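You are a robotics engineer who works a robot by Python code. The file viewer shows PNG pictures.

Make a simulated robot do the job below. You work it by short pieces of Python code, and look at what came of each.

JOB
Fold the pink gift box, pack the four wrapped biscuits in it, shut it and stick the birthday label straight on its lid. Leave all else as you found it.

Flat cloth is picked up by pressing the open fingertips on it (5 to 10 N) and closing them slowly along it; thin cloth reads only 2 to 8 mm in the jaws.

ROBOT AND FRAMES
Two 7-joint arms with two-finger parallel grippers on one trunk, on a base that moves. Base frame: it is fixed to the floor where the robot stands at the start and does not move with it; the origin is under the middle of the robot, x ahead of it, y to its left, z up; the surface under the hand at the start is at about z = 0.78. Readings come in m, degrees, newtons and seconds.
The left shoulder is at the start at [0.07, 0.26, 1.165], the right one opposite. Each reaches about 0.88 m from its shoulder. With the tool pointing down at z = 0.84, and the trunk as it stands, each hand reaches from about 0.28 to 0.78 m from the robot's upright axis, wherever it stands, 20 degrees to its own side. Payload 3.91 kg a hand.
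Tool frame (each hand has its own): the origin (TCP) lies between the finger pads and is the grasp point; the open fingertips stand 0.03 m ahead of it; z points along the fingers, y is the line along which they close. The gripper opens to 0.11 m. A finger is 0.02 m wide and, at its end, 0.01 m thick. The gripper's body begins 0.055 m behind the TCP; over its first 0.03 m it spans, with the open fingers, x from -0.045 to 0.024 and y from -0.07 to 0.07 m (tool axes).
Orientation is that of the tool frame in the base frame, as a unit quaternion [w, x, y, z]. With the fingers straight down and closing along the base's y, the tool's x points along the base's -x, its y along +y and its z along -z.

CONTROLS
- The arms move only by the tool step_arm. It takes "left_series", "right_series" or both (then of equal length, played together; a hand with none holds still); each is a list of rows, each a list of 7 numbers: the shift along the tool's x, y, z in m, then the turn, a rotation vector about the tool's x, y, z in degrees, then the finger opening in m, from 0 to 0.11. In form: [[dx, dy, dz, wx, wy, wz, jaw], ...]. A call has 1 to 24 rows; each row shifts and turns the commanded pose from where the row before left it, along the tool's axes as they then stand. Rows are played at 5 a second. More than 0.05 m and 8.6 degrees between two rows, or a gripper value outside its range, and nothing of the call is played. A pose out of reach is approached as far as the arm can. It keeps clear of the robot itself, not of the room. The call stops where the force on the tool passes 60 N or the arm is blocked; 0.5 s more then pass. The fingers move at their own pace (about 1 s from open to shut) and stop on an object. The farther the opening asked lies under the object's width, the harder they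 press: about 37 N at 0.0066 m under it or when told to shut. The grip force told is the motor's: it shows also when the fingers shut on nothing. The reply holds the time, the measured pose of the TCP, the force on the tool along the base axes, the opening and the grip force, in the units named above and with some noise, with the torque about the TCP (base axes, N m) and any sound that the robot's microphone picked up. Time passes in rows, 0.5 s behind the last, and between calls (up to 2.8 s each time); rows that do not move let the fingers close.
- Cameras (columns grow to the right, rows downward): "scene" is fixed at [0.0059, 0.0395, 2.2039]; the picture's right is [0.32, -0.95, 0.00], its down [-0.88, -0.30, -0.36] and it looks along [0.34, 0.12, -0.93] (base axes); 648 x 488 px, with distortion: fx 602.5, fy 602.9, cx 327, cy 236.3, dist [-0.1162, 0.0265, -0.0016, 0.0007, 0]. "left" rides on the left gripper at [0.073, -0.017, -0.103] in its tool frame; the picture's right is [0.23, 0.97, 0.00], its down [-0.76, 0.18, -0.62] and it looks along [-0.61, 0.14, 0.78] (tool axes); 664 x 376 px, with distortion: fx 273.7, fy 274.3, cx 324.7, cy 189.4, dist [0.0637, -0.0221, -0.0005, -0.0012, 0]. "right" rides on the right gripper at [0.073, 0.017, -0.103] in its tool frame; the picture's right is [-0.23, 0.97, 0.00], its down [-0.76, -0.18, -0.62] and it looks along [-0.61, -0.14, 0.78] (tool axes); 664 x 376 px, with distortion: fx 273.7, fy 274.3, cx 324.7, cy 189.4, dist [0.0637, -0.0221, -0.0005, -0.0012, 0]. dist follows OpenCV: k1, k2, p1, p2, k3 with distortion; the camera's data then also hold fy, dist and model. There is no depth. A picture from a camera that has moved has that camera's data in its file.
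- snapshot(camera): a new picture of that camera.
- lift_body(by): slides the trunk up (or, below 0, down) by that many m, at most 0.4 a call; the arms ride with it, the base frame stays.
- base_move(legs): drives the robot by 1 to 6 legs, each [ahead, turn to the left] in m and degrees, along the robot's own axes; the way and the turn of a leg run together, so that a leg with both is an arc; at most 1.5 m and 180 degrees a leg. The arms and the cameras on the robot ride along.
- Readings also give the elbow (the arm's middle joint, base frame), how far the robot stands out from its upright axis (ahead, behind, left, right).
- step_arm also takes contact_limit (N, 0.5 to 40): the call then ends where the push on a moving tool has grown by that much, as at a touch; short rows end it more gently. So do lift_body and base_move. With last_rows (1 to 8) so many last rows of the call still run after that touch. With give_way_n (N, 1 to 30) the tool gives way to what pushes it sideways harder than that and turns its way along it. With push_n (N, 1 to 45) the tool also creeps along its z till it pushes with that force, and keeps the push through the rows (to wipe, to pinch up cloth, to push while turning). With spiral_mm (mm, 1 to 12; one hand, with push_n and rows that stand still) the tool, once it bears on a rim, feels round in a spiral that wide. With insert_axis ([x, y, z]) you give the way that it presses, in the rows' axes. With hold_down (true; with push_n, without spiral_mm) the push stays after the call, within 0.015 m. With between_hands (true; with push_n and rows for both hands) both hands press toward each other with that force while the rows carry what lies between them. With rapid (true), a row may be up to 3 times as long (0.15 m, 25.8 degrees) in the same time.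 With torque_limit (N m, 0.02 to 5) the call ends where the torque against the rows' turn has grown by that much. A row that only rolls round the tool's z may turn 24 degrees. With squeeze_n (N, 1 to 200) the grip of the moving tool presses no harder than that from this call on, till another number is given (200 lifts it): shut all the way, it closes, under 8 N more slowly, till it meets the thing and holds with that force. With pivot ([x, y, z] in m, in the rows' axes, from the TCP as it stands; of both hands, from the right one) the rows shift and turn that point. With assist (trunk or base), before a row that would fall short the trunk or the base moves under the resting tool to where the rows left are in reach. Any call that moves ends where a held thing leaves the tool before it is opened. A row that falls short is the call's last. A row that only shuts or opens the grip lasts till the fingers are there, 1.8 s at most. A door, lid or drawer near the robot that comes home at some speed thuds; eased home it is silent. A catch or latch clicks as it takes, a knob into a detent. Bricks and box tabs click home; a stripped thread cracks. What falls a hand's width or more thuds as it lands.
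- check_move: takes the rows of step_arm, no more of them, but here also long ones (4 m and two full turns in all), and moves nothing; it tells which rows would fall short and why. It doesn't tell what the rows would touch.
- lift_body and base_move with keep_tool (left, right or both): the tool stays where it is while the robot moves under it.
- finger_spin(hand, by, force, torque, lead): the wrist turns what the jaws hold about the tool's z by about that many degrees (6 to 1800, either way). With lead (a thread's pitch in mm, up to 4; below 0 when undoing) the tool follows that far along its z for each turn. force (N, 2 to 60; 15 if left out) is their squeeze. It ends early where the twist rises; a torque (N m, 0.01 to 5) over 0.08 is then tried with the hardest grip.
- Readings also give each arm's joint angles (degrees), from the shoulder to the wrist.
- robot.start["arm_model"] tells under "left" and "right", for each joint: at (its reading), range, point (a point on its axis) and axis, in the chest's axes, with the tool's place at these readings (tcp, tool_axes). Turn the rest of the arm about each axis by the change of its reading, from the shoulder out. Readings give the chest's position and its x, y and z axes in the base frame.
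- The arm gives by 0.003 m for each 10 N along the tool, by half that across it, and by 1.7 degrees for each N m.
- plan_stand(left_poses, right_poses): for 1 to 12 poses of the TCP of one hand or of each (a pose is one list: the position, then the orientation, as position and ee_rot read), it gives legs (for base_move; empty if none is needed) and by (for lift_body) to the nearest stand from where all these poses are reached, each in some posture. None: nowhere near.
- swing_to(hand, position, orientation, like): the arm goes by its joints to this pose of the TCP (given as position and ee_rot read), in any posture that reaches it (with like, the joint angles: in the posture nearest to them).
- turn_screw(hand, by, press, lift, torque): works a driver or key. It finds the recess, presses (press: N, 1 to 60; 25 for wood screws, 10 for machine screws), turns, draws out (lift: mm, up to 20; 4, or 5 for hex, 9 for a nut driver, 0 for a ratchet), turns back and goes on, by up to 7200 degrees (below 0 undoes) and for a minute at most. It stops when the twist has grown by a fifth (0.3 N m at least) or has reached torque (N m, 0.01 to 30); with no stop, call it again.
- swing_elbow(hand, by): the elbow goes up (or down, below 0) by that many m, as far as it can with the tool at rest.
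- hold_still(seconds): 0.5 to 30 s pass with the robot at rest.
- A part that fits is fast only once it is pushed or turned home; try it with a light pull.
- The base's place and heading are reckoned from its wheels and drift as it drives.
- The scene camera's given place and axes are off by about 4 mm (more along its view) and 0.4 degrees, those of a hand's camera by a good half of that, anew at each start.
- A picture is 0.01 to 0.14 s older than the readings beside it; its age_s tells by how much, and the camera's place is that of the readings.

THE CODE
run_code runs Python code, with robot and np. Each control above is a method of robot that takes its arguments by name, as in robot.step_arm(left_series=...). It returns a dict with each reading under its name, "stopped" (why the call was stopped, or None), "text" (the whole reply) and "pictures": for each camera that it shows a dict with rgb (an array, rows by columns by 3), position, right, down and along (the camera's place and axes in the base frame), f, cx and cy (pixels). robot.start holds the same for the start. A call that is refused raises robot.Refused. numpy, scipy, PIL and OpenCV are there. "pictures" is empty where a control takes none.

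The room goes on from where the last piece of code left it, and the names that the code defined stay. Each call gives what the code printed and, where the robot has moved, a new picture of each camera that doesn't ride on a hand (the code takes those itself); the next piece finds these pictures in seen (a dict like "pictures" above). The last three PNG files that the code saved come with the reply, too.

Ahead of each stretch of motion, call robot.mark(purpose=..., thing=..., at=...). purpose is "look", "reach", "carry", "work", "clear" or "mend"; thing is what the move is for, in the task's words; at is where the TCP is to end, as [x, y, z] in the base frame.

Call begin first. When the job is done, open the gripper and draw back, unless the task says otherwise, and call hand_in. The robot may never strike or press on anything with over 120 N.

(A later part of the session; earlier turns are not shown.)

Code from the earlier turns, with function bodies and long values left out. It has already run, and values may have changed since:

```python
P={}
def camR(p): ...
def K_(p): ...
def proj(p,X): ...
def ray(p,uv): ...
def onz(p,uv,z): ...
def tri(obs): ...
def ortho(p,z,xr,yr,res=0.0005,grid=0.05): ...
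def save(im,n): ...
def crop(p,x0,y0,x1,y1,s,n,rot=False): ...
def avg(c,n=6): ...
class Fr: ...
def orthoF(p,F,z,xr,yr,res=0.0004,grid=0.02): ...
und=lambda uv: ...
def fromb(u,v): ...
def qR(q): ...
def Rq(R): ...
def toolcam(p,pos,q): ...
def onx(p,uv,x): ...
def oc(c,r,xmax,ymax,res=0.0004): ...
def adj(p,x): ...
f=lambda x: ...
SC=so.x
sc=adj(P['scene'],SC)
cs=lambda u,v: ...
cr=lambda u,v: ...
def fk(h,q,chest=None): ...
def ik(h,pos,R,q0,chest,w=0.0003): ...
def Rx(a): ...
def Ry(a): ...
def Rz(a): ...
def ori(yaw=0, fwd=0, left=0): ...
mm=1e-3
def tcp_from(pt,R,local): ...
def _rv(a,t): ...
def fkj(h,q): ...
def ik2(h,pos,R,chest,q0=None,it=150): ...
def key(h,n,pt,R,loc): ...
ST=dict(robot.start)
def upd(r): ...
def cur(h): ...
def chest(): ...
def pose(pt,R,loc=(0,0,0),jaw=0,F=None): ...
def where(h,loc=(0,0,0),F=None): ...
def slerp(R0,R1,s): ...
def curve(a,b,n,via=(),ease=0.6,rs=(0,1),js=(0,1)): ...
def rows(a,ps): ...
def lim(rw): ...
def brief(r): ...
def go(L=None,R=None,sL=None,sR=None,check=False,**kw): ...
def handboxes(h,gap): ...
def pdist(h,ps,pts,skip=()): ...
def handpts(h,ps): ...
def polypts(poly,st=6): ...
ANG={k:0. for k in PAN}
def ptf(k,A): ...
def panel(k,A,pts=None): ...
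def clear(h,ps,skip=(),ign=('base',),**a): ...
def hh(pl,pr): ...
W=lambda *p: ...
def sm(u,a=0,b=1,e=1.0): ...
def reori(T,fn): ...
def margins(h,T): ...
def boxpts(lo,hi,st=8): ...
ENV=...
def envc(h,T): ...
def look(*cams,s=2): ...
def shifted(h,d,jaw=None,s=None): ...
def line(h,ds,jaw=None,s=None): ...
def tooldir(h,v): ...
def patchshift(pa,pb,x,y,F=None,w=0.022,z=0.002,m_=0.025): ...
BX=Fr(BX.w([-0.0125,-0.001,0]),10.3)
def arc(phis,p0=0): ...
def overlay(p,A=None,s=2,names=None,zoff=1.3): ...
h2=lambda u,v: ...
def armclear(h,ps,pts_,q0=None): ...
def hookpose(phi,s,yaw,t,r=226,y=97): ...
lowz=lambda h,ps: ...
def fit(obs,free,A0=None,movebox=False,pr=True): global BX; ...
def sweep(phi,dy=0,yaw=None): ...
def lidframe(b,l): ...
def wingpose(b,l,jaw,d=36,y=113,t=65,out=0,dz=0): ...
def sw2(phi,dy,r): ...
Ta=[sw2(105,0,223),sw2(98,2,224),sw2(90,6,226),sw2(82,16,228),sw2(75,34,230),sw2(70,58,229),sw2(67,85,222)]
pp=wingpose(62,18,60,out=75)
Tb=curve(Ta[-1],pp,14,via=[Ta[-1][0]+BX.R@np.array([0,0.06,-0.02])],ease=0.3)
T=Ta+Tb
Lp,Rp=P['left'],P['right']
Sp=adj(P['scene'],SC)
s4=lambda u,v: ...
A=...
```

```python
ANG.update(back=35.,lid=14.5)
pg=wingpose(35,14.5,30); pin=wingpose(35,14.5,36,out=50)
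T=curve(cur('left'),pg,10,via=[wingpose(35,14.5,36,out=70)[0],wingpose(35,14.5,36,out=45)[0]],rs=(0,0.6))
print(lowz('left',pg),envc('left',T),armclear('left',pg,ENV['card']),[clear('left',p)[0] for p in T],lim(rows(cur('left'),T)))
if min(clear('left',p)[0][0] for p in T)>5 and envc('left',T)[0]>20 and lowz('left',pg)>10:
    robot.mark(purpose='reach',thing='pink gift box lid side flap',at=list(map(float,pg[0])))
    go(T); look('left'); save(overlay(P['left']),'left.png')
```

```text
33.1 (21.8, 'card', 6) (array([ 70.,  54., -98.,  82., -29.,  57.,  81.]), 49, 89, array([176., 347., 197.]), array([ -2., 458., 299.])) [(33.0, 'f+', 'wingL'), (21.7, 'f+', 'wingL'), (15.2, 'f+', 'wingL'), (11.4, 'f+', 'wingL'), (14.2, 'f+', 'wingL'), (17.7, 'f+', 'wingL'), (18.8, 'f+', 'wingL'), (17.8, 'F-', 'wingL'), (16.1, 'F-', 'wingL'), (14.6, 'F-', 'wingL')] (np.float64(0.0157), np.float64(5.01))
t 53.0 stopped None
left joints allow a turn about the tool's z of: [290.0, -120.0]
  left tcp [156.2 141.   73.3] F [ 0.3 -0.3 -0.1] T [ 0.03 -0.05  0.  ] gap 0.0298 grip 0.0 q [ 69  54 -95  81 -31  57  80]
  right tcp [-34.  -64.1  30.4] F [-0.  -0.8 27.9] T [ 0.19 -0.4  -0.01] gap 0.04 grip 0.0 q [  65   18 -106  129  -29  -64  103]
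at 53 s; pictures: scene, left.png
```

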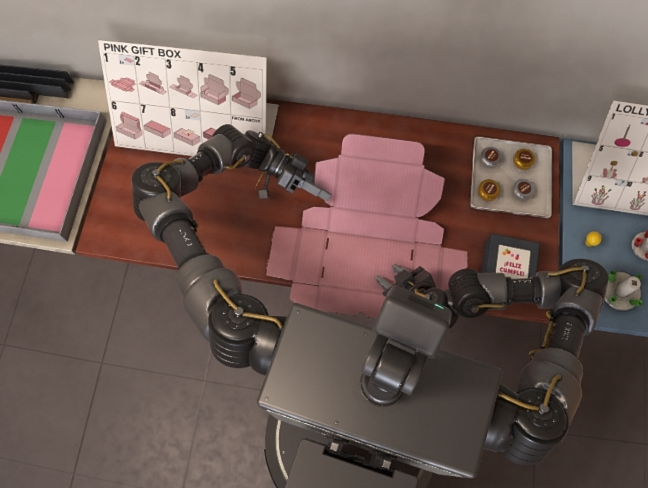

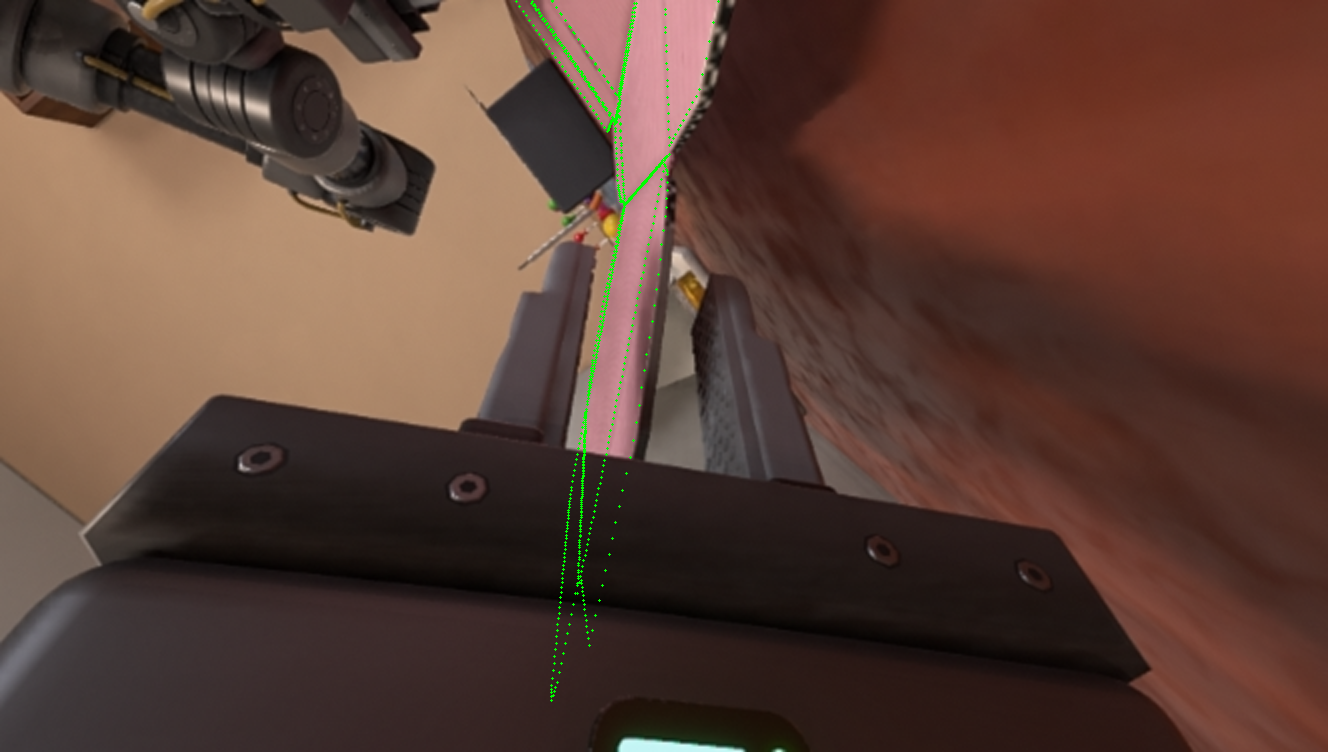

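```python
robot.mark(purpose='work',thing='pink gift box back wall (over-fold it)',at=list(map(float,wingpose(135,-37,0,y=107)[0])))
g0=wingpose(35,14.5,0,y=107)
go([(p,R,j) for (p,R,_),j in zip(curve(cur('left'),g0,3),(0.015,0,0))]+[g0]*2,squeeze_n=200)
def wp(b,l,jaw=0):
    p,R,j=wingpose(b,l,jaw,y=107); e=1.2*sm(b,35,90)*mm
    return (p+BX.R@np.array([np.cos(np.radians(b)),0,np.sin(np.radians(b))])*e,R,j)
bl=lambda b:(b,14.5-(b-35)*0.515)
go([wp(*bl(b)) for b in[38,44,52,61,70,79,88,96,102]],sL=g0)
F=np.array(ST['left_wrist_force'])
if np.linalg.norm(F)<22:
    go([wp(*bl(b)) for b in[109,117,124,130,134,135]],sL=wp(*bl(102)))
    for i in range(3):
        r=upd(robot.hold_still(seconds=1.0)); print(r['t'],(BX.R.T@np.array(r['left_wrist_force'])).round(2),(BX.R.T@np.array(r['left_ft_torque'])).round(3))
look('left','right'); P['scene']=avg('scene',3)
A=dict(back=135,lid=-37); save(overlay(P['left'],A),'left.png'); save(overlay(P['right'],A),'right.png')
```

```text
t 54.1 stopped None
left joints allow a turn about the tool's z of: [290.0, -120.0]
  left tcp [156.1 137.8  73.5] F [1.6 5.3 0. ] T [ 0.08 -0.   -0.06] gap 0.0024 grip 36.9 q [ 69  54 -95  82 -32  56  80]
  right tcp [-33.4 -63.   29.6] F [-0.7 -0.6 29.2] T [ 0.18 -0.37 -0.01] gap 0.04 grip 0.0 q [  65   18 -106  129  -29  -64  103]
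t 56.3 stopped None
left joints allow a turn about the tool's z of: [230.0, -110.0]
  left tcp [ 70.2 137.9 111.2] F [5.5 3.5 0.4] T [ 0.27 -0.46  0.22] gap 0.0024 grip 37.3 q [ 66  72 -92 116 -21  26  61]
  right tcp [-33.1 -63.2  29.6] F [ 0.2  0.7 28.3] T [ 0.17 -0.41 -0.01] gap 0.04 grip 0.0 q [  65   18 -106  129  -29  -64  102]
t 58.0 stopped None
left joints allow a turn about the tool's z of: [210.0, -130.0]
  left tcp [ 23.9 137.9  96. ] F [4.  3.9 5.6] T [ 0.12 -0.47  0.24] gap 0.0023 grip 36.7 q [ 58  77 -94 126 -11  14  42]
  right tcp [-33.3 -63.4  29.6] F [-0.3 -0.3 29.6] T [ 0.22 -0.36  0.01] gap 0.04 grip 0.0 q [  65   18 -106  129  -29  -64  102]
59.0 [3.93 4.27 5.7 ] [ 0.085 -0.483  0.2  ]
60.0 [3.43 4.36 6.1 ] [ 0.055 -0.478  0.21 ]
61.0 [3.83 5.4  5.7 ] [ 0.14  -0.462  0.19 ]
at 61 s; pictures: scene, left.png, right.png
```

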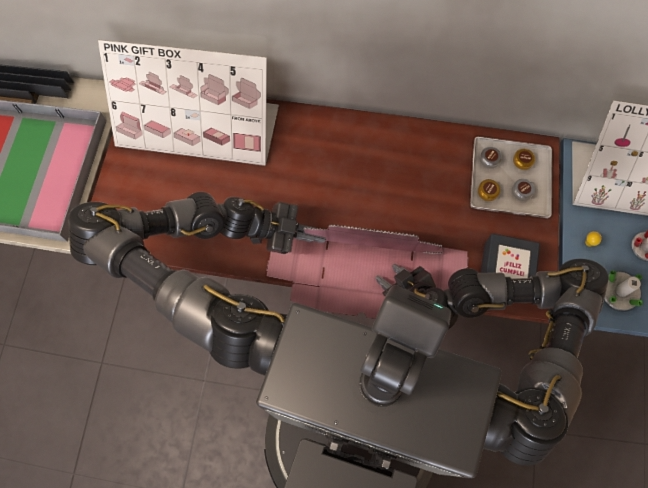

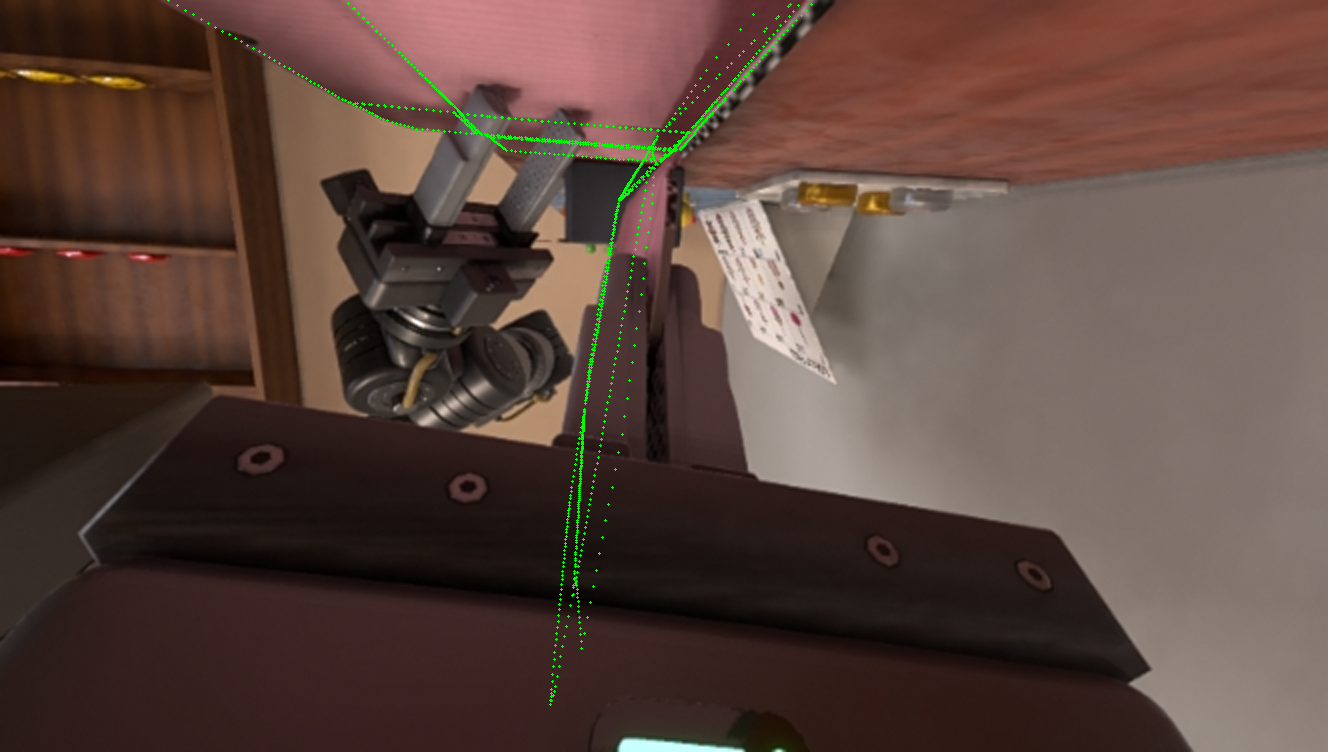

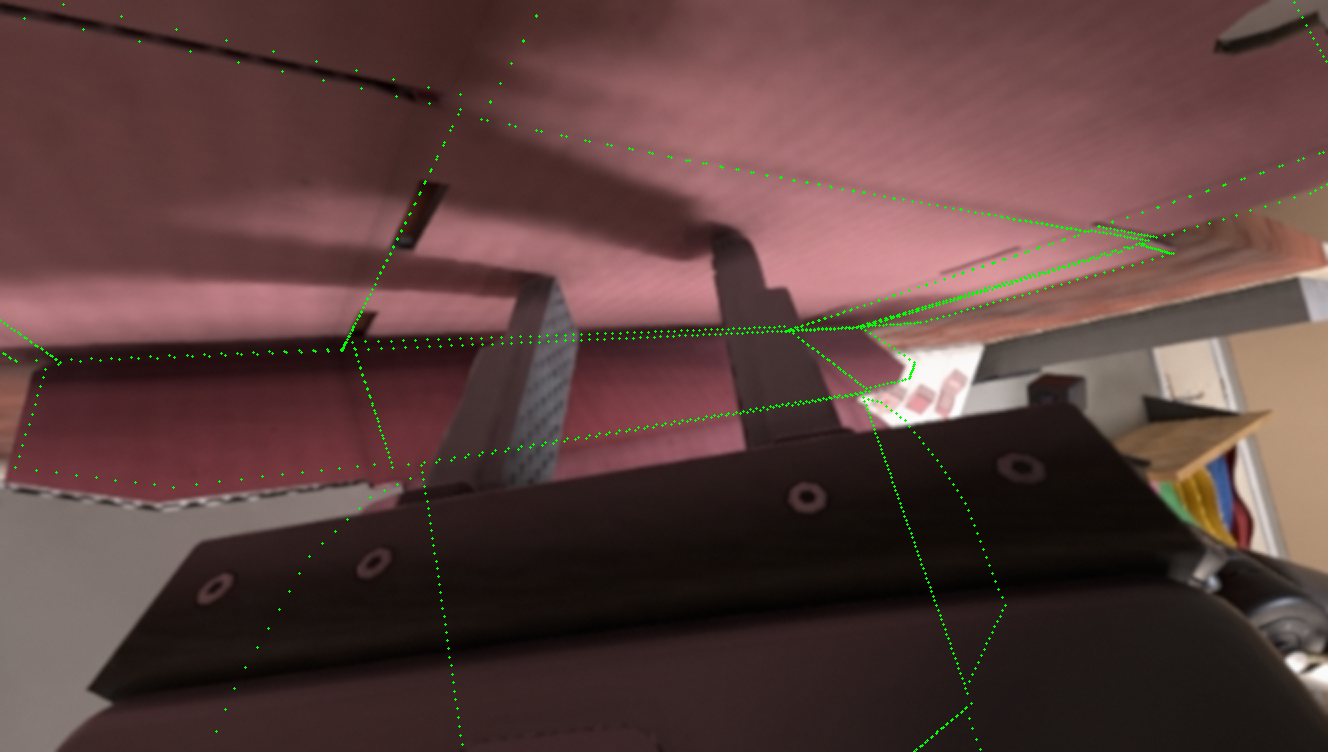

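```python
robot.mark(purpose='work',thing='pink gift box back wall (let it spring back)',at=list(map(float,wingpose(80,-6,0,y=107)[0])))
T=[wp(b,-37+(135-b)*31/55) for b in[132,124,113,101,91,84]]+[wp(81,-6.5,22),wp(80,-6,44),wp(80,-6,44)]
go(T,sL=wp(*bl(135)))
look('left','right'); P['scene']=avg('scene',3)
A=dict(back=75,lid=-6); save(overlay(P['left'],A),'left.png'); save(overlay(P['right'],A),'right.png'); save(overlay(adj(P['scene'],SC),A,4)[450:1350,950:2000],'c.png')
```

```text
t 62.9 stopped None
left joints allow a turn about the tool's z of: [240.0, -100.0]
  left tcp [ 96.6 135.1 111.8] F [ 0.1 -0.7 -0.3] T [-0.03 -0.    0.02] gap 0.0441 grip 0.4 q [ 68  67 -93 108 -24  34  68]
  right tcp [-33.3 -63.3  30.8] F [-0.  -0.7 27.8] T [ 0.19 -0.4   0.03] gap 0.04 grip 0.1 q [  65   18 -106  129  -29  -64  103]
at 63 s; pictures: scene, left.png, right.png, c.png
```

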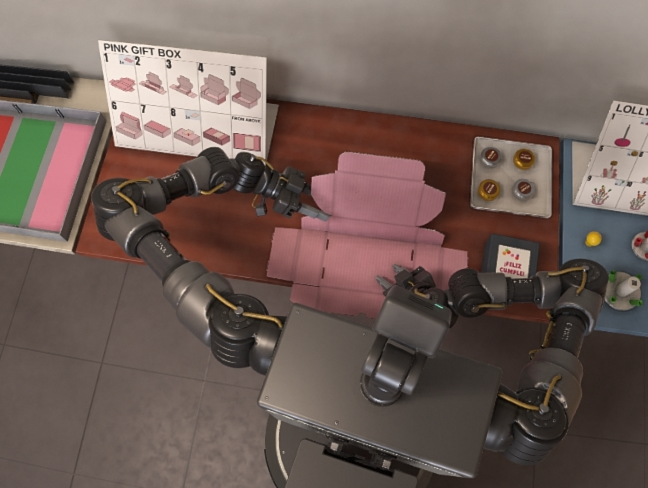

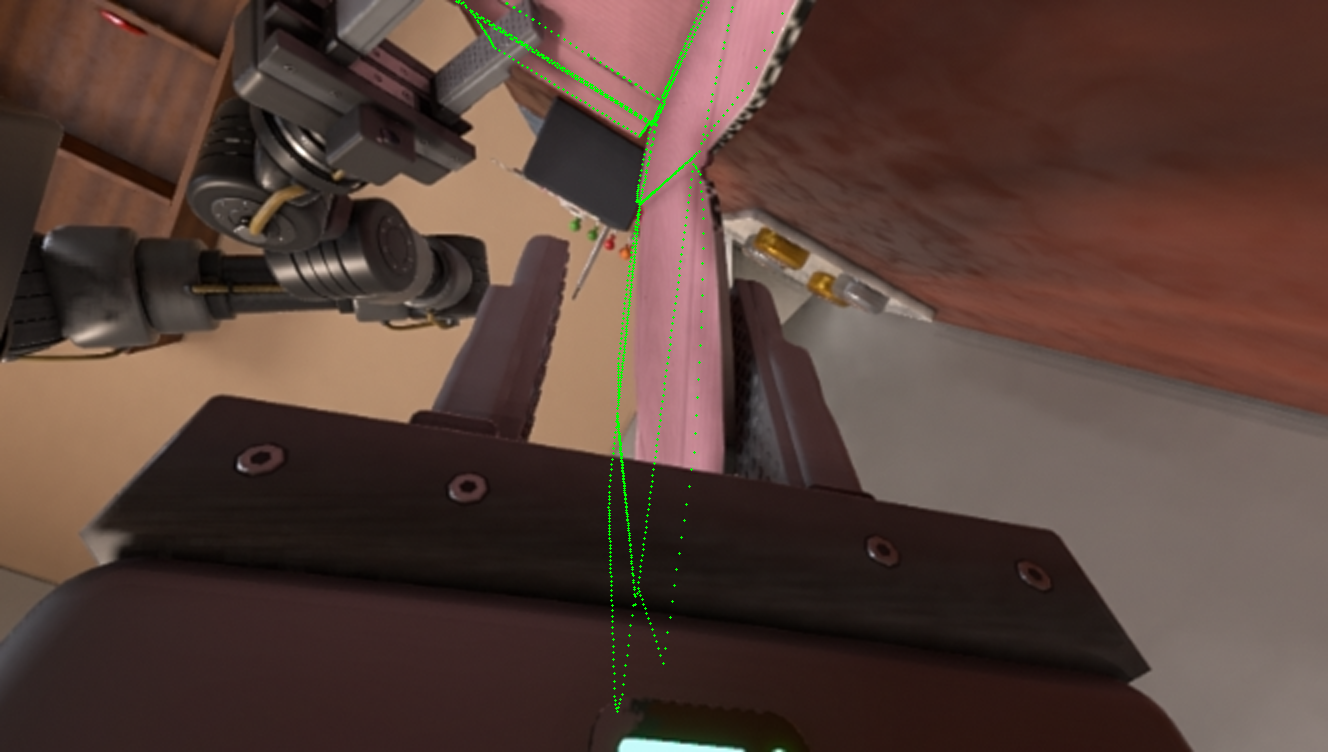

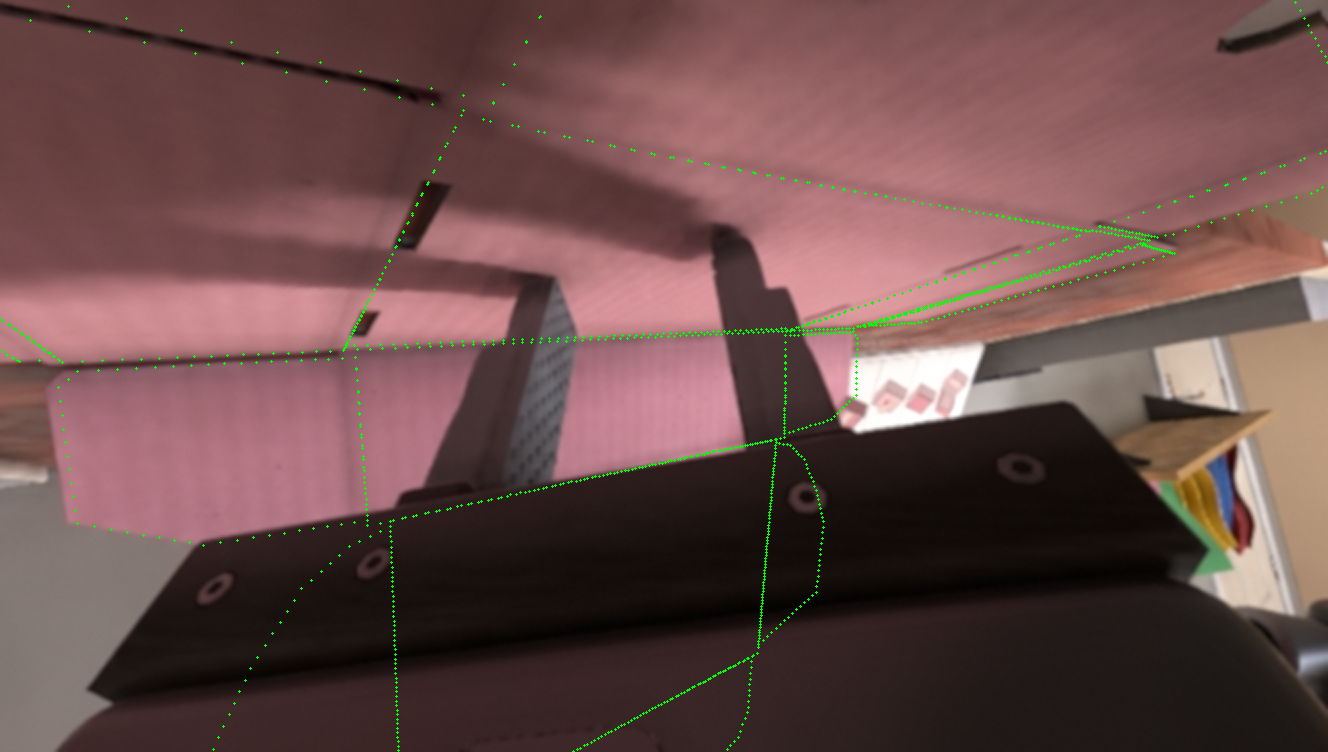

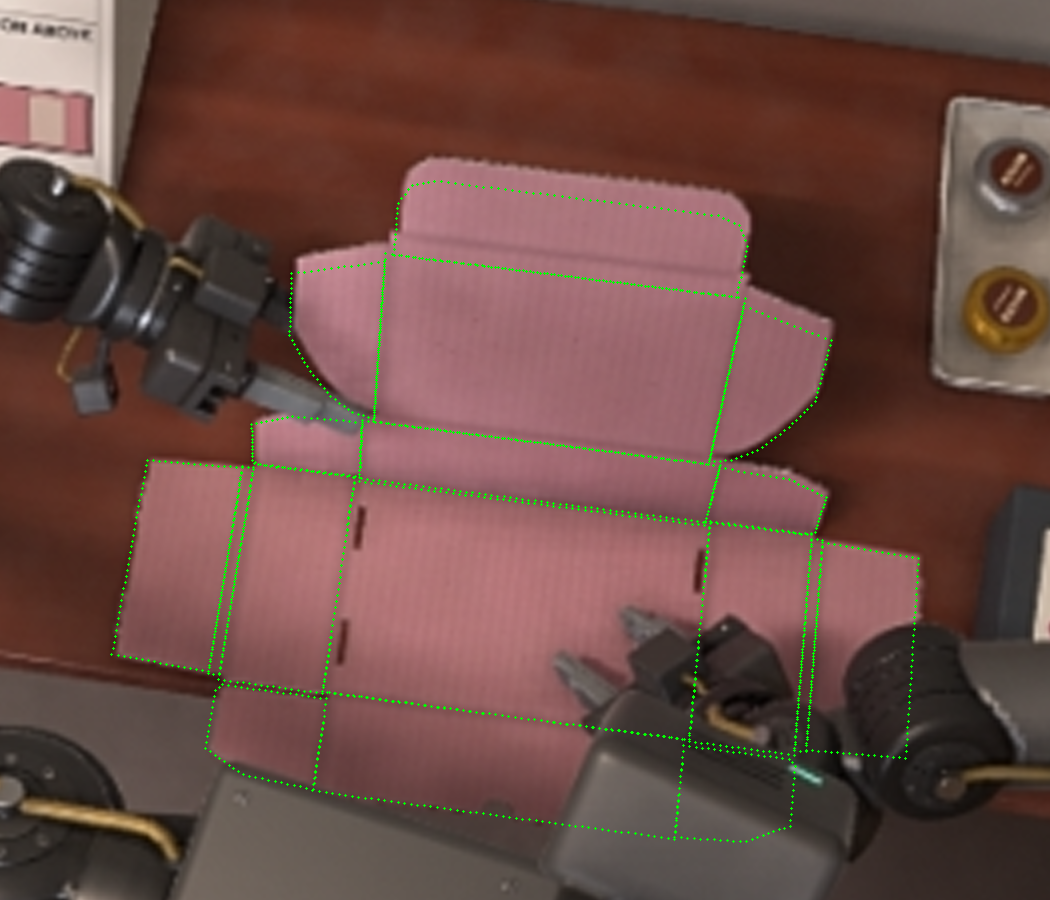

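```python
def edgefit(pics,free,A0=None,movebox=False,names=None,rng=5,it=4,pr=True):
    # snap model outline points to the pink/non-pink boundary along their normals
    global BX
    A=dict(ANG,**(A0 or {})); B0=BX; xb=np.zeros(3)
    return None
Lp,Rp=P['left'],P['right']; Sp=adj(P['scene'],SC)
A,d=fit([(Sp,s4(297,259),'wingL',(249,155)),(Sp,s4(832,321),'wingR',(249,-155)),(Sp,s4(748,276),'lid',(274,-102)),(Sp,s4(393,235),'lid',(274,102)),(Sp,s4(828,493),'bearR',(117,-177)),(Sp,s4(251,423),'bearL',(117,177)),(Sp,s4(147,459),'inL',(66.5,243.5)),(Sp,s4(919,558),'inR',(66.5,-243.5)),(Sp,s4(113,655),'inL',(-62.5,243.5)),(Lp,h2(706,160),'back',(135,106,0))],['back','lid'],dict(back=72,lid=-9),movebox=True)
for b,l in[(150,-52),(154,-56),(158,-60),(158,-64)]:
    print(b,l,clear('right',cur('right'),back=b,lid=l,ign=('base','front','sideR','fearR')),lowz('left',wp(b,l)),clear('left',wp(b,l),skip=('f+','f-','F+','F-'),back=b,lid=l),armclear('left',wp(b,l),ENV['card'])[:2])
save(orthoF(Sp,BX,0.0,(-0.16,0.0),(-0.5,0.5),res=0.0007),'a.png')
save(orthoF(sc,BX,0.0,(-0.16,0.0),(-0.5,0.5),res=0.0007),'b.png')
```

```text
{'back': 74.7, 'lid': -11.8} [ 1.64 -1.45  0.15] res [-0.1 -0.4  0.2  0.5 -0.   0.2 -0.6 -0.4  0.   0.2  0.7 -0.2  0.5 -0.1
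  0.3 -0.7  0.3 -0.6  0.3 -1.2]
150 -52 [(4.1, 'body', 'wingR'), (12.3, 'body', 'lid')] 30.4 [(10.0, 'body', 'wingL'), (34.1, 'cam', 'inL')] (array([  62.,   76., -104.,  126.,   -7.,   13.,   41.]), 18)
154 -56 [(1.8, 'body', 'wingR'), (10.5, 'body', 'lid')] 26.4 [(10.0, 'body', 'wingL'), (30.8, 'cam', 'inL')] (array([  62.,   75., -104.,  126.,   -7.,   13.,   41.]), 18)
158 -60 [(-0.0, 'body', 'wingR'), (8.8, 'body', 'lid')] 22.4 [(10.0, 'body', 'wingL'), (27.5, 'cam', 'inL')] (array([  61.,   75., -104.,  126.,   -6.,   13.,   40.]), 18)
158 -64 [(4.8, 'body', 'wingR'), (9.2, 'f-', 'lid')] 24.7 [(10.0, 'body', 'wingL'), (29.4, 'cam', 'inL')] (array([  62.,   75., -103.,  125.,   -8.,   15.,   44.]), 19)
at 63 s; pictures: a.png, b.png
```

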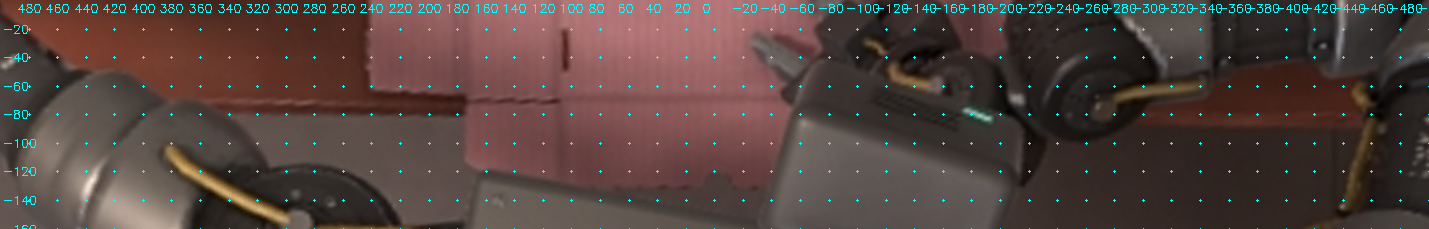

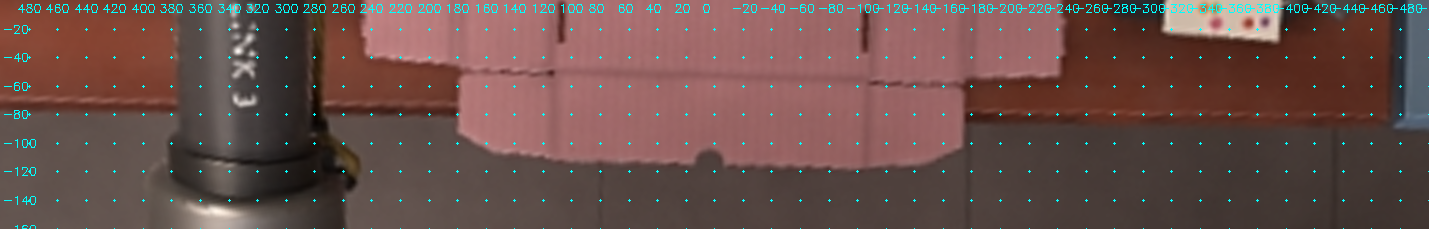

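```python
robot.mark(purpose='work',thing='pink gift box back wall (over-fold it)',at=list(map(float,wp(155,-60)[0])))
a=cur('left')
T=[wp(78,-9.5,25),wp(76,-11,8),wp(75,-11.5,0),wp(75,-11.5,0),wp(75,-11.5,0)]
go(T)
bl=lambda b:(b,-11.5-(b-75)*48.5/80)
go([wp(*bl(b)) for b in[78,85,95,106,117,128,138,146,152,155]],sL=T[-1])
look('left','right'); A=dict(back=150,lid=-55); save(overlay(P['left'],A),'left.png'); save(overlay(P['right'],A),'right.png')
```

```text
t 64.0 stopped None
left joints allow a turn about the tool's z of: [260.0, -100.0]
  left tcp [111.2 135.2 106.5] F [2.  1.9 0.7] T [ 0.12 -0.06  0.01] gap 0.0024 grip 37.1 q [ 68  64 -92 101 -27  41  75]
  right tcp [-33.4 -63.2  30.8] F [-0.1 -1.2 28.8] T [ 0.21 -0.35  0.  ] gap 0.04 grip 0.1 q [  65   18 -106  129  -29  -64  103]
t 66.6 stopped None
left joints allow a turn about the tool's z of: [210.0, -130.0]
  left tcp [ 13.4 134.4  83.3] F [ 2.2  2.2 21.2] T [ 0.37 -0.52  0.22] gap 0.0024 grip 37.5 q [ 56  76 -95 126 -11  14  43]
  right tcp [-33.8 -62.8  29.9] F [ 0.1  0.3 28.3] T [ 0.2  -0.4   0.01] gap 0.04 grip 0.1 q [  66   18 -106  129  -31  -64  105]
at 68 s; pictures: scene, left.png, right.png
```

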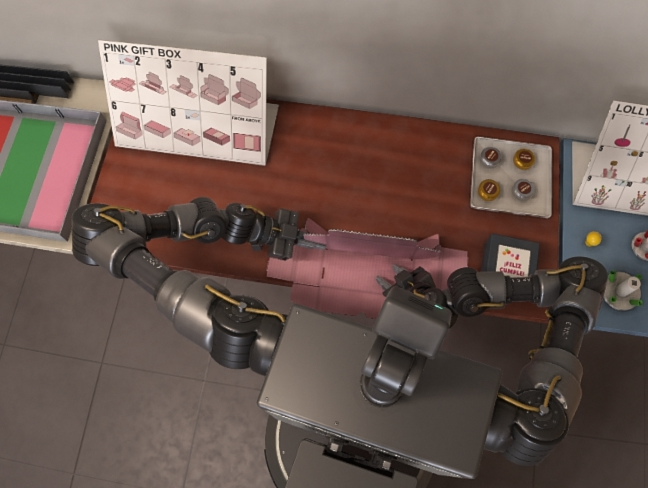

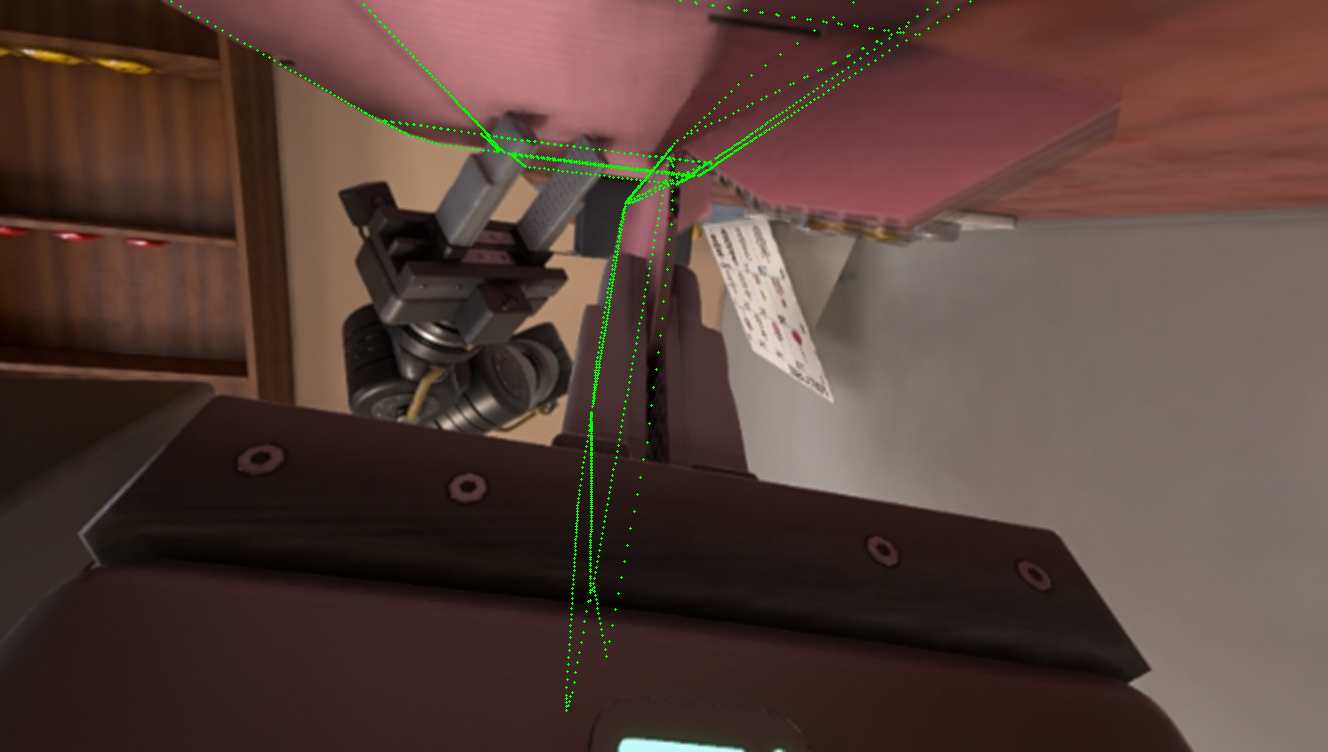

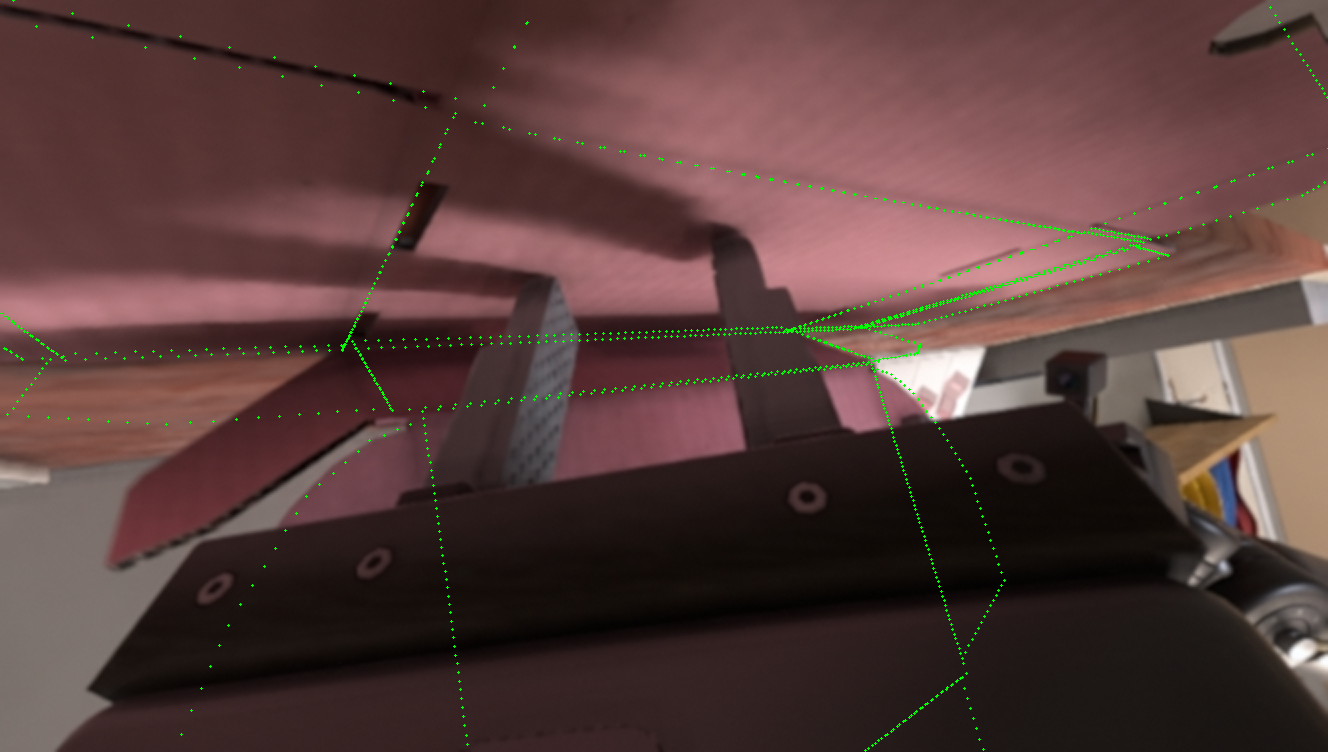

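```python
robot.mark(purpose='work',thing='pink gift box back wall (let it spring back)',at=list(map(float,wp(90,-27)[0])))
T=[wp(b,-60+(155-b)*33/65) for b in[151,142,130,118,106,97]]+[wp(92,-28,20),wp(90,-27,44),wp(90,-27,44)]
go(T,sL=wp(155,-60))
look('left','right'); P['scene']=avg('scene',3); Sp=adj(P['scene'],SC)
A=dict(back=88,lid=-27); save(overlay(P['left'],A),'left.png'); save(overlay(P['right'],A),'right.png'); save(overlay(Sp,A,4)[450:1350,950:2000],'c.png')
```

```text
t 70.0 stopped None
left joints allow a turn about the tool's z of: [260.0, -100.0]
  left tcp [ 96.4 132.7 106.5] F [-0.  -1.2 -0.2] T [ 0.01  0.03 -0.01] gap 0.0439 grip 0.0 q [ 68  65 -92 104 -26  40  76]
  right tcp [-33.7 -62.7  31.5] F [-0.7  0.2 27.3] T [ 0.23 -0.4   0.  ] gap 0.04 grip 0.1 q [  66   18 -106  129  -31  -64  105]
at 70 s; pictures: scene, left.png, right.png, c.png
```

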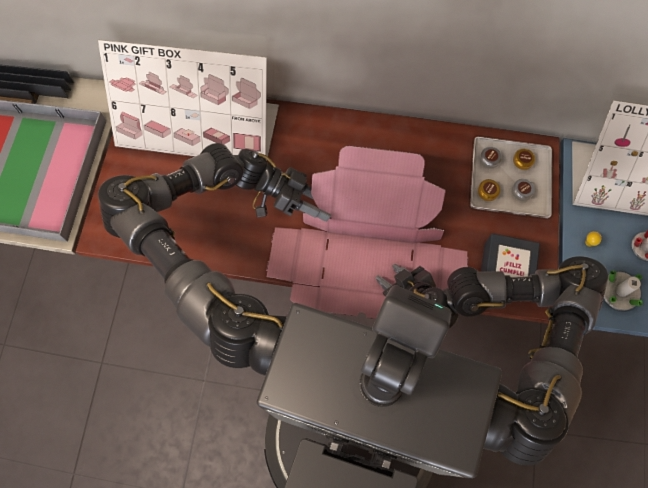

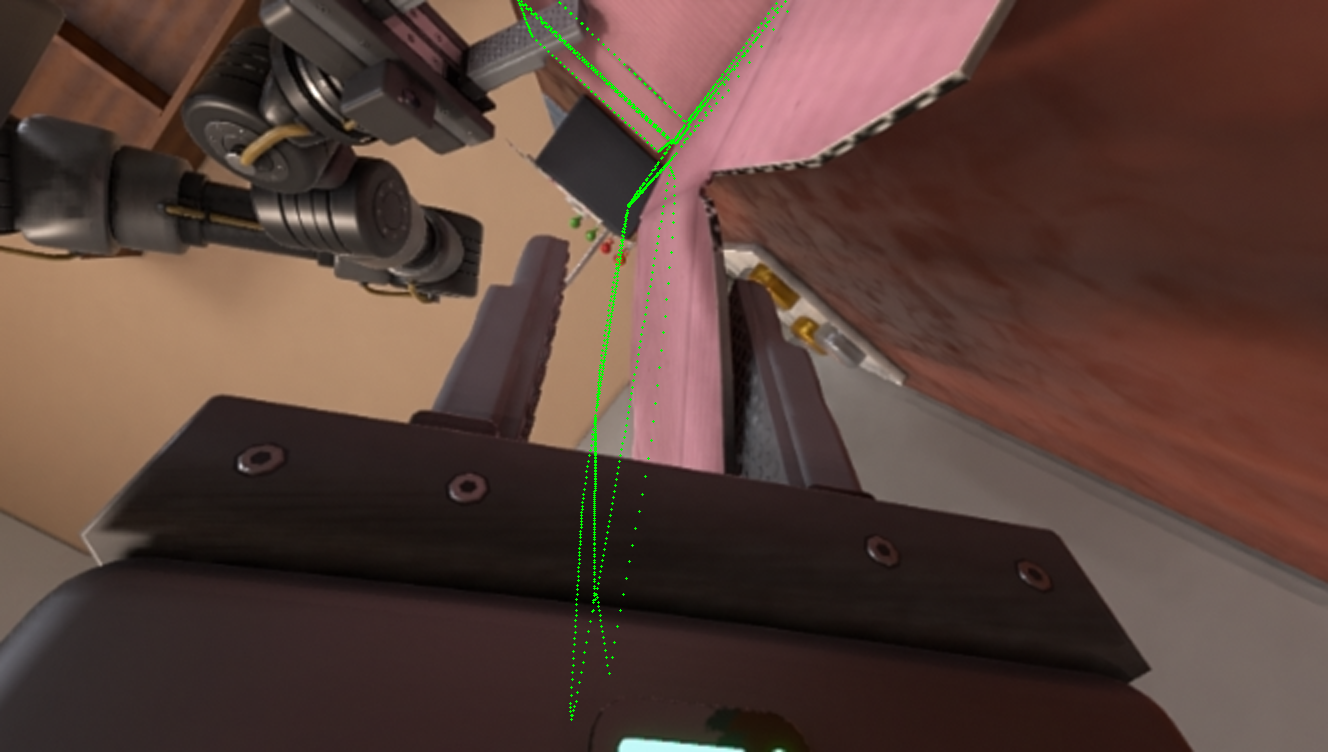

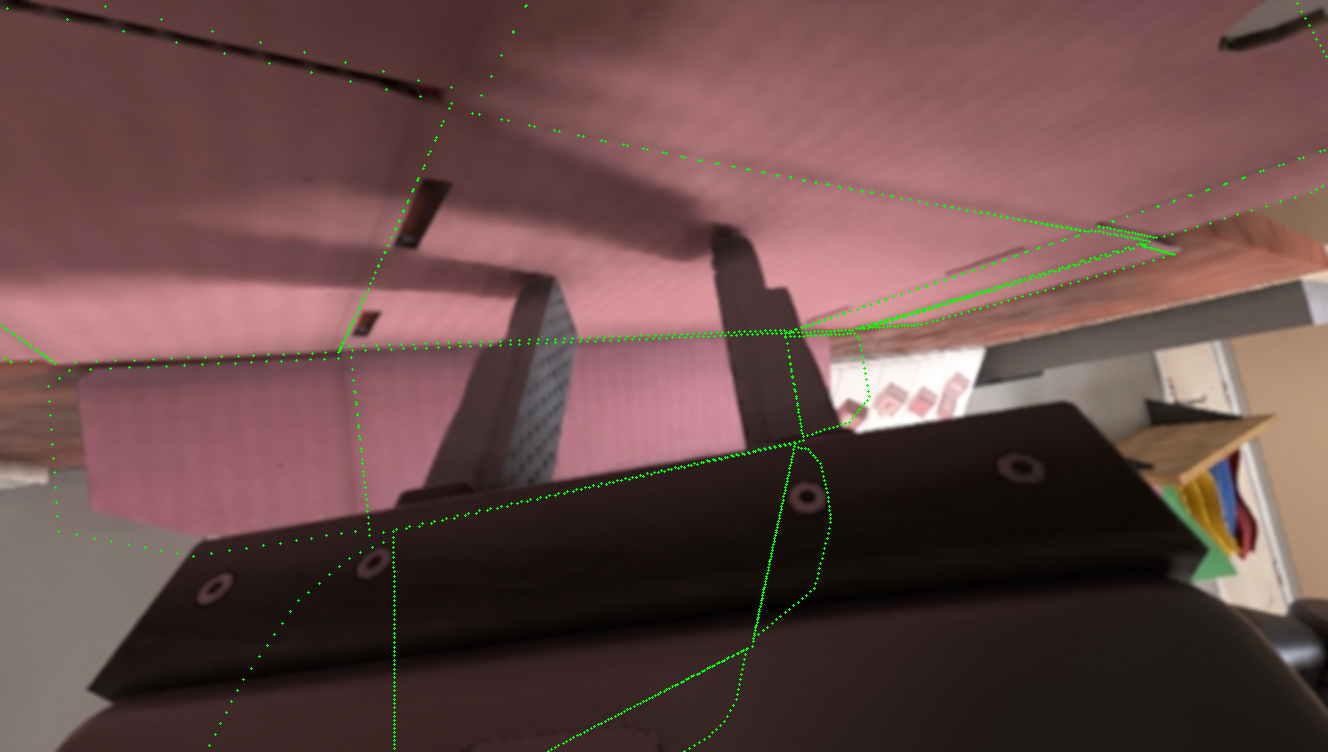

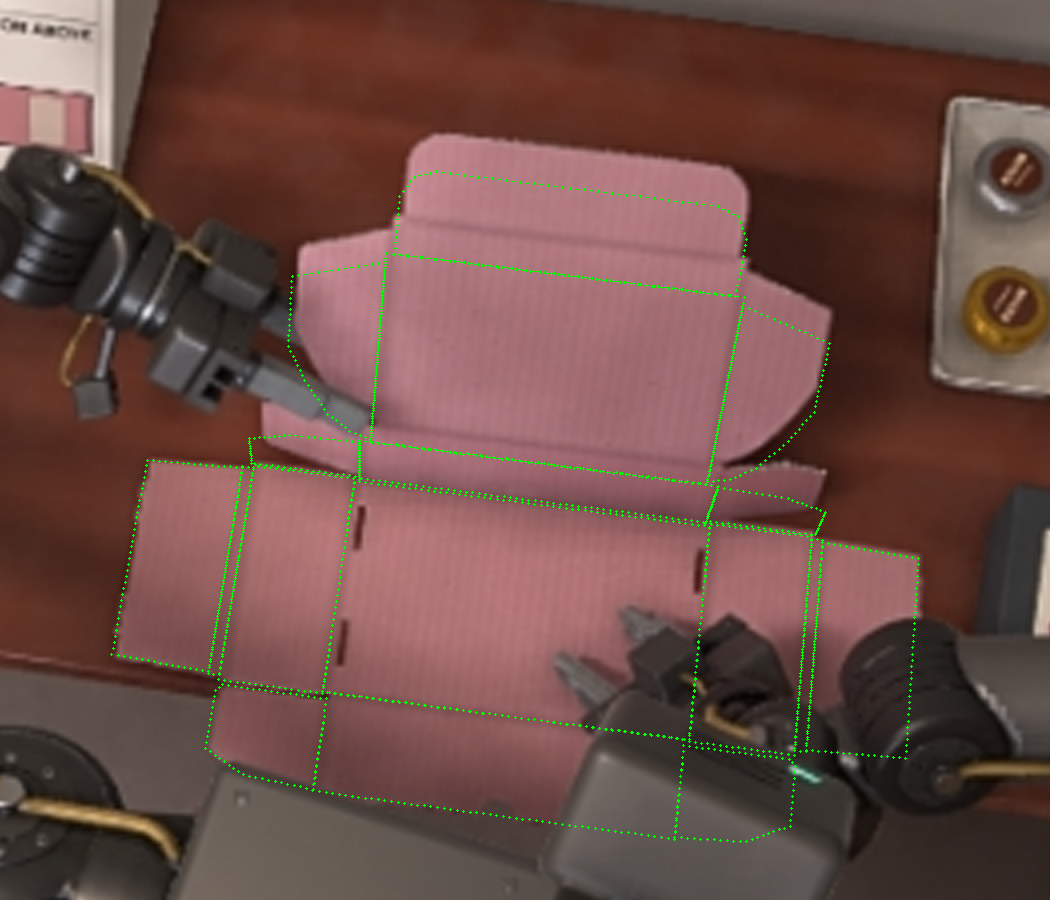

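```python
Lp,Rp=P['left'],P['right']
A,d=fit([(Sp,s4(301,246),'wingL',(249,155)),(Sp,s4(831,311),'wingR',(249,-155)),(Sp,s4(747,260),'lid',(274,-102)),(Sp,s4(395,217),'lid',(274,102)),(Sp,s4(826,471),'bearR',(117,-177)),(Sp,s4(147,459),'inL',(66.5,243.5)),(Sp,s4(919,558),'inR',(66.5,-243.5)),(Sp,s4(113,655),'inL',(-62.5,243.5)),(Lp,h2(705,178),'back',(135,106,0)),(Lp,h2(960,73),'bearL',(117,177)),(Lp,h2(812,160),'bearL',(130,152)),(Sp,s4(715,466),'back',(135,-105))],['back','lid','bearL','bearR'],dict(back=78,lid=-23,bearL=-14,bearR=-14),movebox=True)
print(fit([(Rp,h2(90,511),'bearR',(117,-177)),(Rp,h2(80,380),'bearR',(80,-177))],['bearR'],A))
crop(Lp,300,0,540,160,5,'a.png')
```

```text
{'back': 80.4, 'lid': -29.5, 'bearL': -15.9, 'bearR': -17.8} [ 1.08 -2.22  0.17] res [ 0.2  0.   0.3 -0.1  0.2  0.   0.1  0.1 -0.1  0.   0.8  0.2  0.6 -0.5
  0.6 -0.3 -0.1  1.   0.9 -0.  -0.9 -0.8  0.2  1.3]
{'bearR': -15.7} [] res [ 1.2  1.6 -0.5  3.6]
({'bearR': np.float64(-15.691123936133843)}, array([], dtype=float64))
at 70 s; pictures: a.png
```

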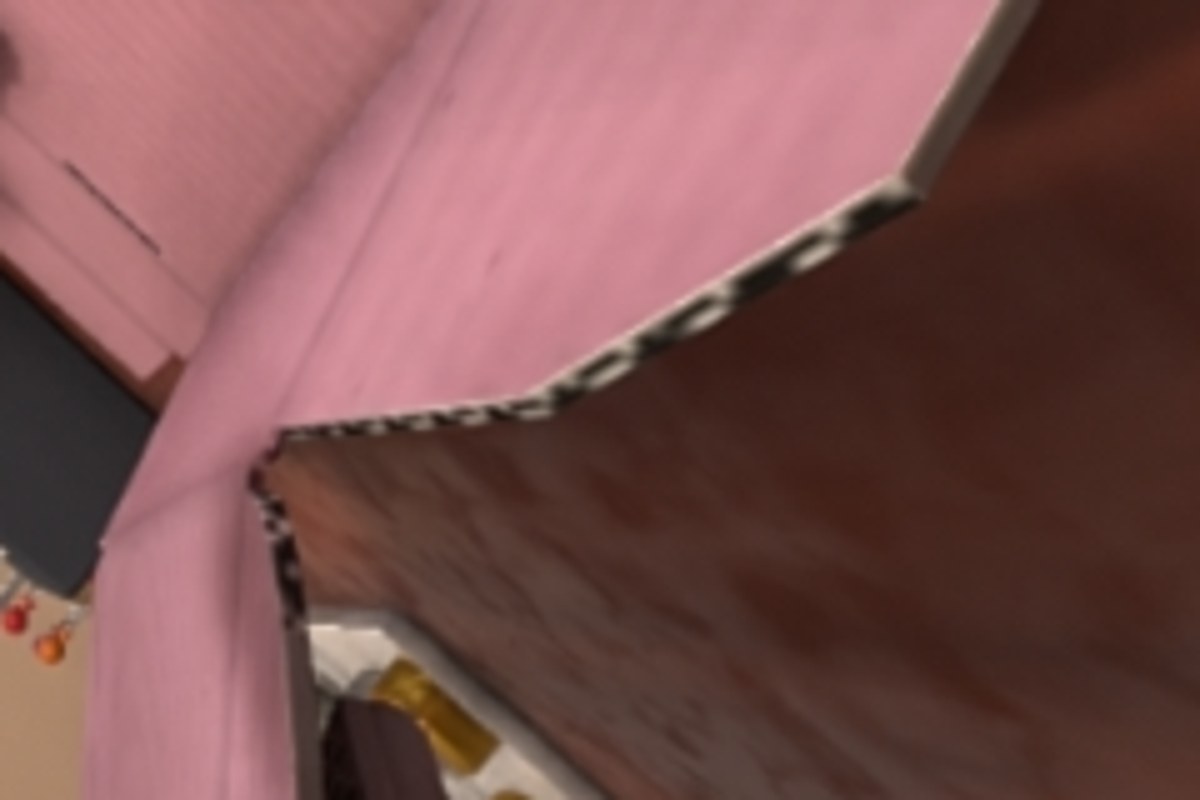

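```python
BX=Fr(BX.w([0.0008,-0.0018,0]),BX.yaw+0.15)
ANG.update(back=80.4,lid=-29.5,bearL=-16.,bearR=-16.5)
keys=[]
key('left','hold',[10,60,2],ori(-8),[0,0,30])
key('right','fr0',[-124,-65,-13],ori(90,30,0),[0,25,30])
key('right','fr1',[-25,-65,27],ori(90,30,0),[0,25,30])
key('right','fear0',[-110,-160,25],ori(90,0,0),[0,0,30])
key('right','bear0',[80,-160,25],ori(45,0,35),[0,0,30])
key('right','hook',[-78,-210,-17],Rz(30)@ori(0,35,0),[0,25,30])
key('right','hook0',[-78,-210,-17],Rz(15)@ori(0,30,0),[0,25,30])
key('right','over',[-26,-70,75],ori(0),[0,25,30])
key('right','roll',[-26,-108,10],ori(0),[0,0,30])
key('left','hook',[-78,210,-17],Rz(-30)@ori(0,35,0),[0,-25,30])
key('left','over',[-26,70,75],ori(0),[0,-25,30])
key('left','roll',[-26,108,10],ori(0),[0,0,30])
print(' '*22,' '.join(f'{h[0]}{n:>7}' for h,n,_,_ in keys))
for adv,turn in [(-0.11,10),(-0.14,12),(-0.17,12),(-0.20,12)]:
  for dz in(0,0.07):
    a=np.radians(turn); ch=(np.array([0.089+adv*np.cos(a/2),adv*np.sin(a/2),1.165+dz]),Rz(turn))
    out=[]
    for h,n,p,R in keys:
        q,e,m,ps=ik2(h,BX.w(p),BX.R@R,ch,it=80); out.append(m if e<1 else -99)
    print(f'{adv:6.2f}{turn:6.1f}{dz:8.2f}  ',' '.join(f'{o:8.0f}' for o in out))
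```

```text
l   hold r    fr0 r    fr1 r  fear0 r  bear0 r   hook r  hook0 r   over r   roll l   hook l   over l   roll
 -0.11  10.0    0.00          8        5       18       19       38       12       11       -8       -4       12       -8       -4
 -0.11  10.0    0.07         14        8       18       24       41       22       21       -4        3       22       -4        3
 -0.14  12.0    0.00         15       10       20       23       38       16       14       -4        0       19       -0        4
 -0.14  12.0    0.07         20       11       20       24       40       25       24        0        6       28        3       10
 -0.17  12.0    0.00         19       15       21       24       37       21       19        2        6       24        5        9
 -0.17  12.0    0.07         21       14       22       24       39       30       28        6       11       33        9       14
 -0.20  12.0    0.00         20       17       23       24       37       26       25        7       11       29       10       14
 -0.20  12.0    0.07         17       17       24       25       36       35       34       11       16       38       13       19
at 70 s; pictures: none, as the robot has not moved
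```

```python
a=cur('left'); b=cur('right')
pl=(a[0]-a[1][:,2]*0.068+[0,0,0.01],a[1],0.06); pr=(b[0]+BX.R@np.array([-0.01,-0.012,0.045]),b[1],0.05)
TL=curve(a,pl,6); TR=curve(b,pr,6)
print([clear('left',p)[0] for p in TL]); go(TL,TR,check=True)
robot.mark(purpose='clear',thing='pink gift box',at=list(map(float,pl[0])))
go(TL,TR)
P['scene']=avg('scene',4); ScA=adj(P['scene'],SC); look('left','right')
save(overlay(P['left']),'left.png'); save(overlay(P['right']),'right.png'); save(overlay(ScA,None,4)[450:1350,950:2000],'c.png')
```

```text
[(1.1, 'F+', 'wingL'), (1.0, 'F+', 'wingL'), (1.4, 'f+', 'wingL'), (1.1, 'f+', 'wingL'), (2.8, 'f+', 'wingL'), (9.5, 'f+', 'wingL')]
left_series 6 (np.float64(0.0153), np.float64(0.0))
right_series 6 (np.float64(0.0101), np.float64(0.0))
every row is in reach
t 72.7 stopped None
left joints allow a turn about the tool's z of: [250.0, -100.0] | right joints allow a turn about the tool's z of: [40.0, -310.0]
  left tcp [108.6 196.7 143.1] F [-0.4 -0.7 -0.5] T [-0.01  0.   -0.01] gap 0.0599 grip 0.0 q [ 73  71 -91 101 -34  49  73]
  right tcp [-41.4 -74.5  63.9] F [-0.6  0.1  0. ] T [ 0.01 -0.    0.01] gap 0.05 grip 0.1 q [  78   12 -110  135  -49  -63  135]
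at 73 s; pictures: scene, left.png, right.png, c.png
```

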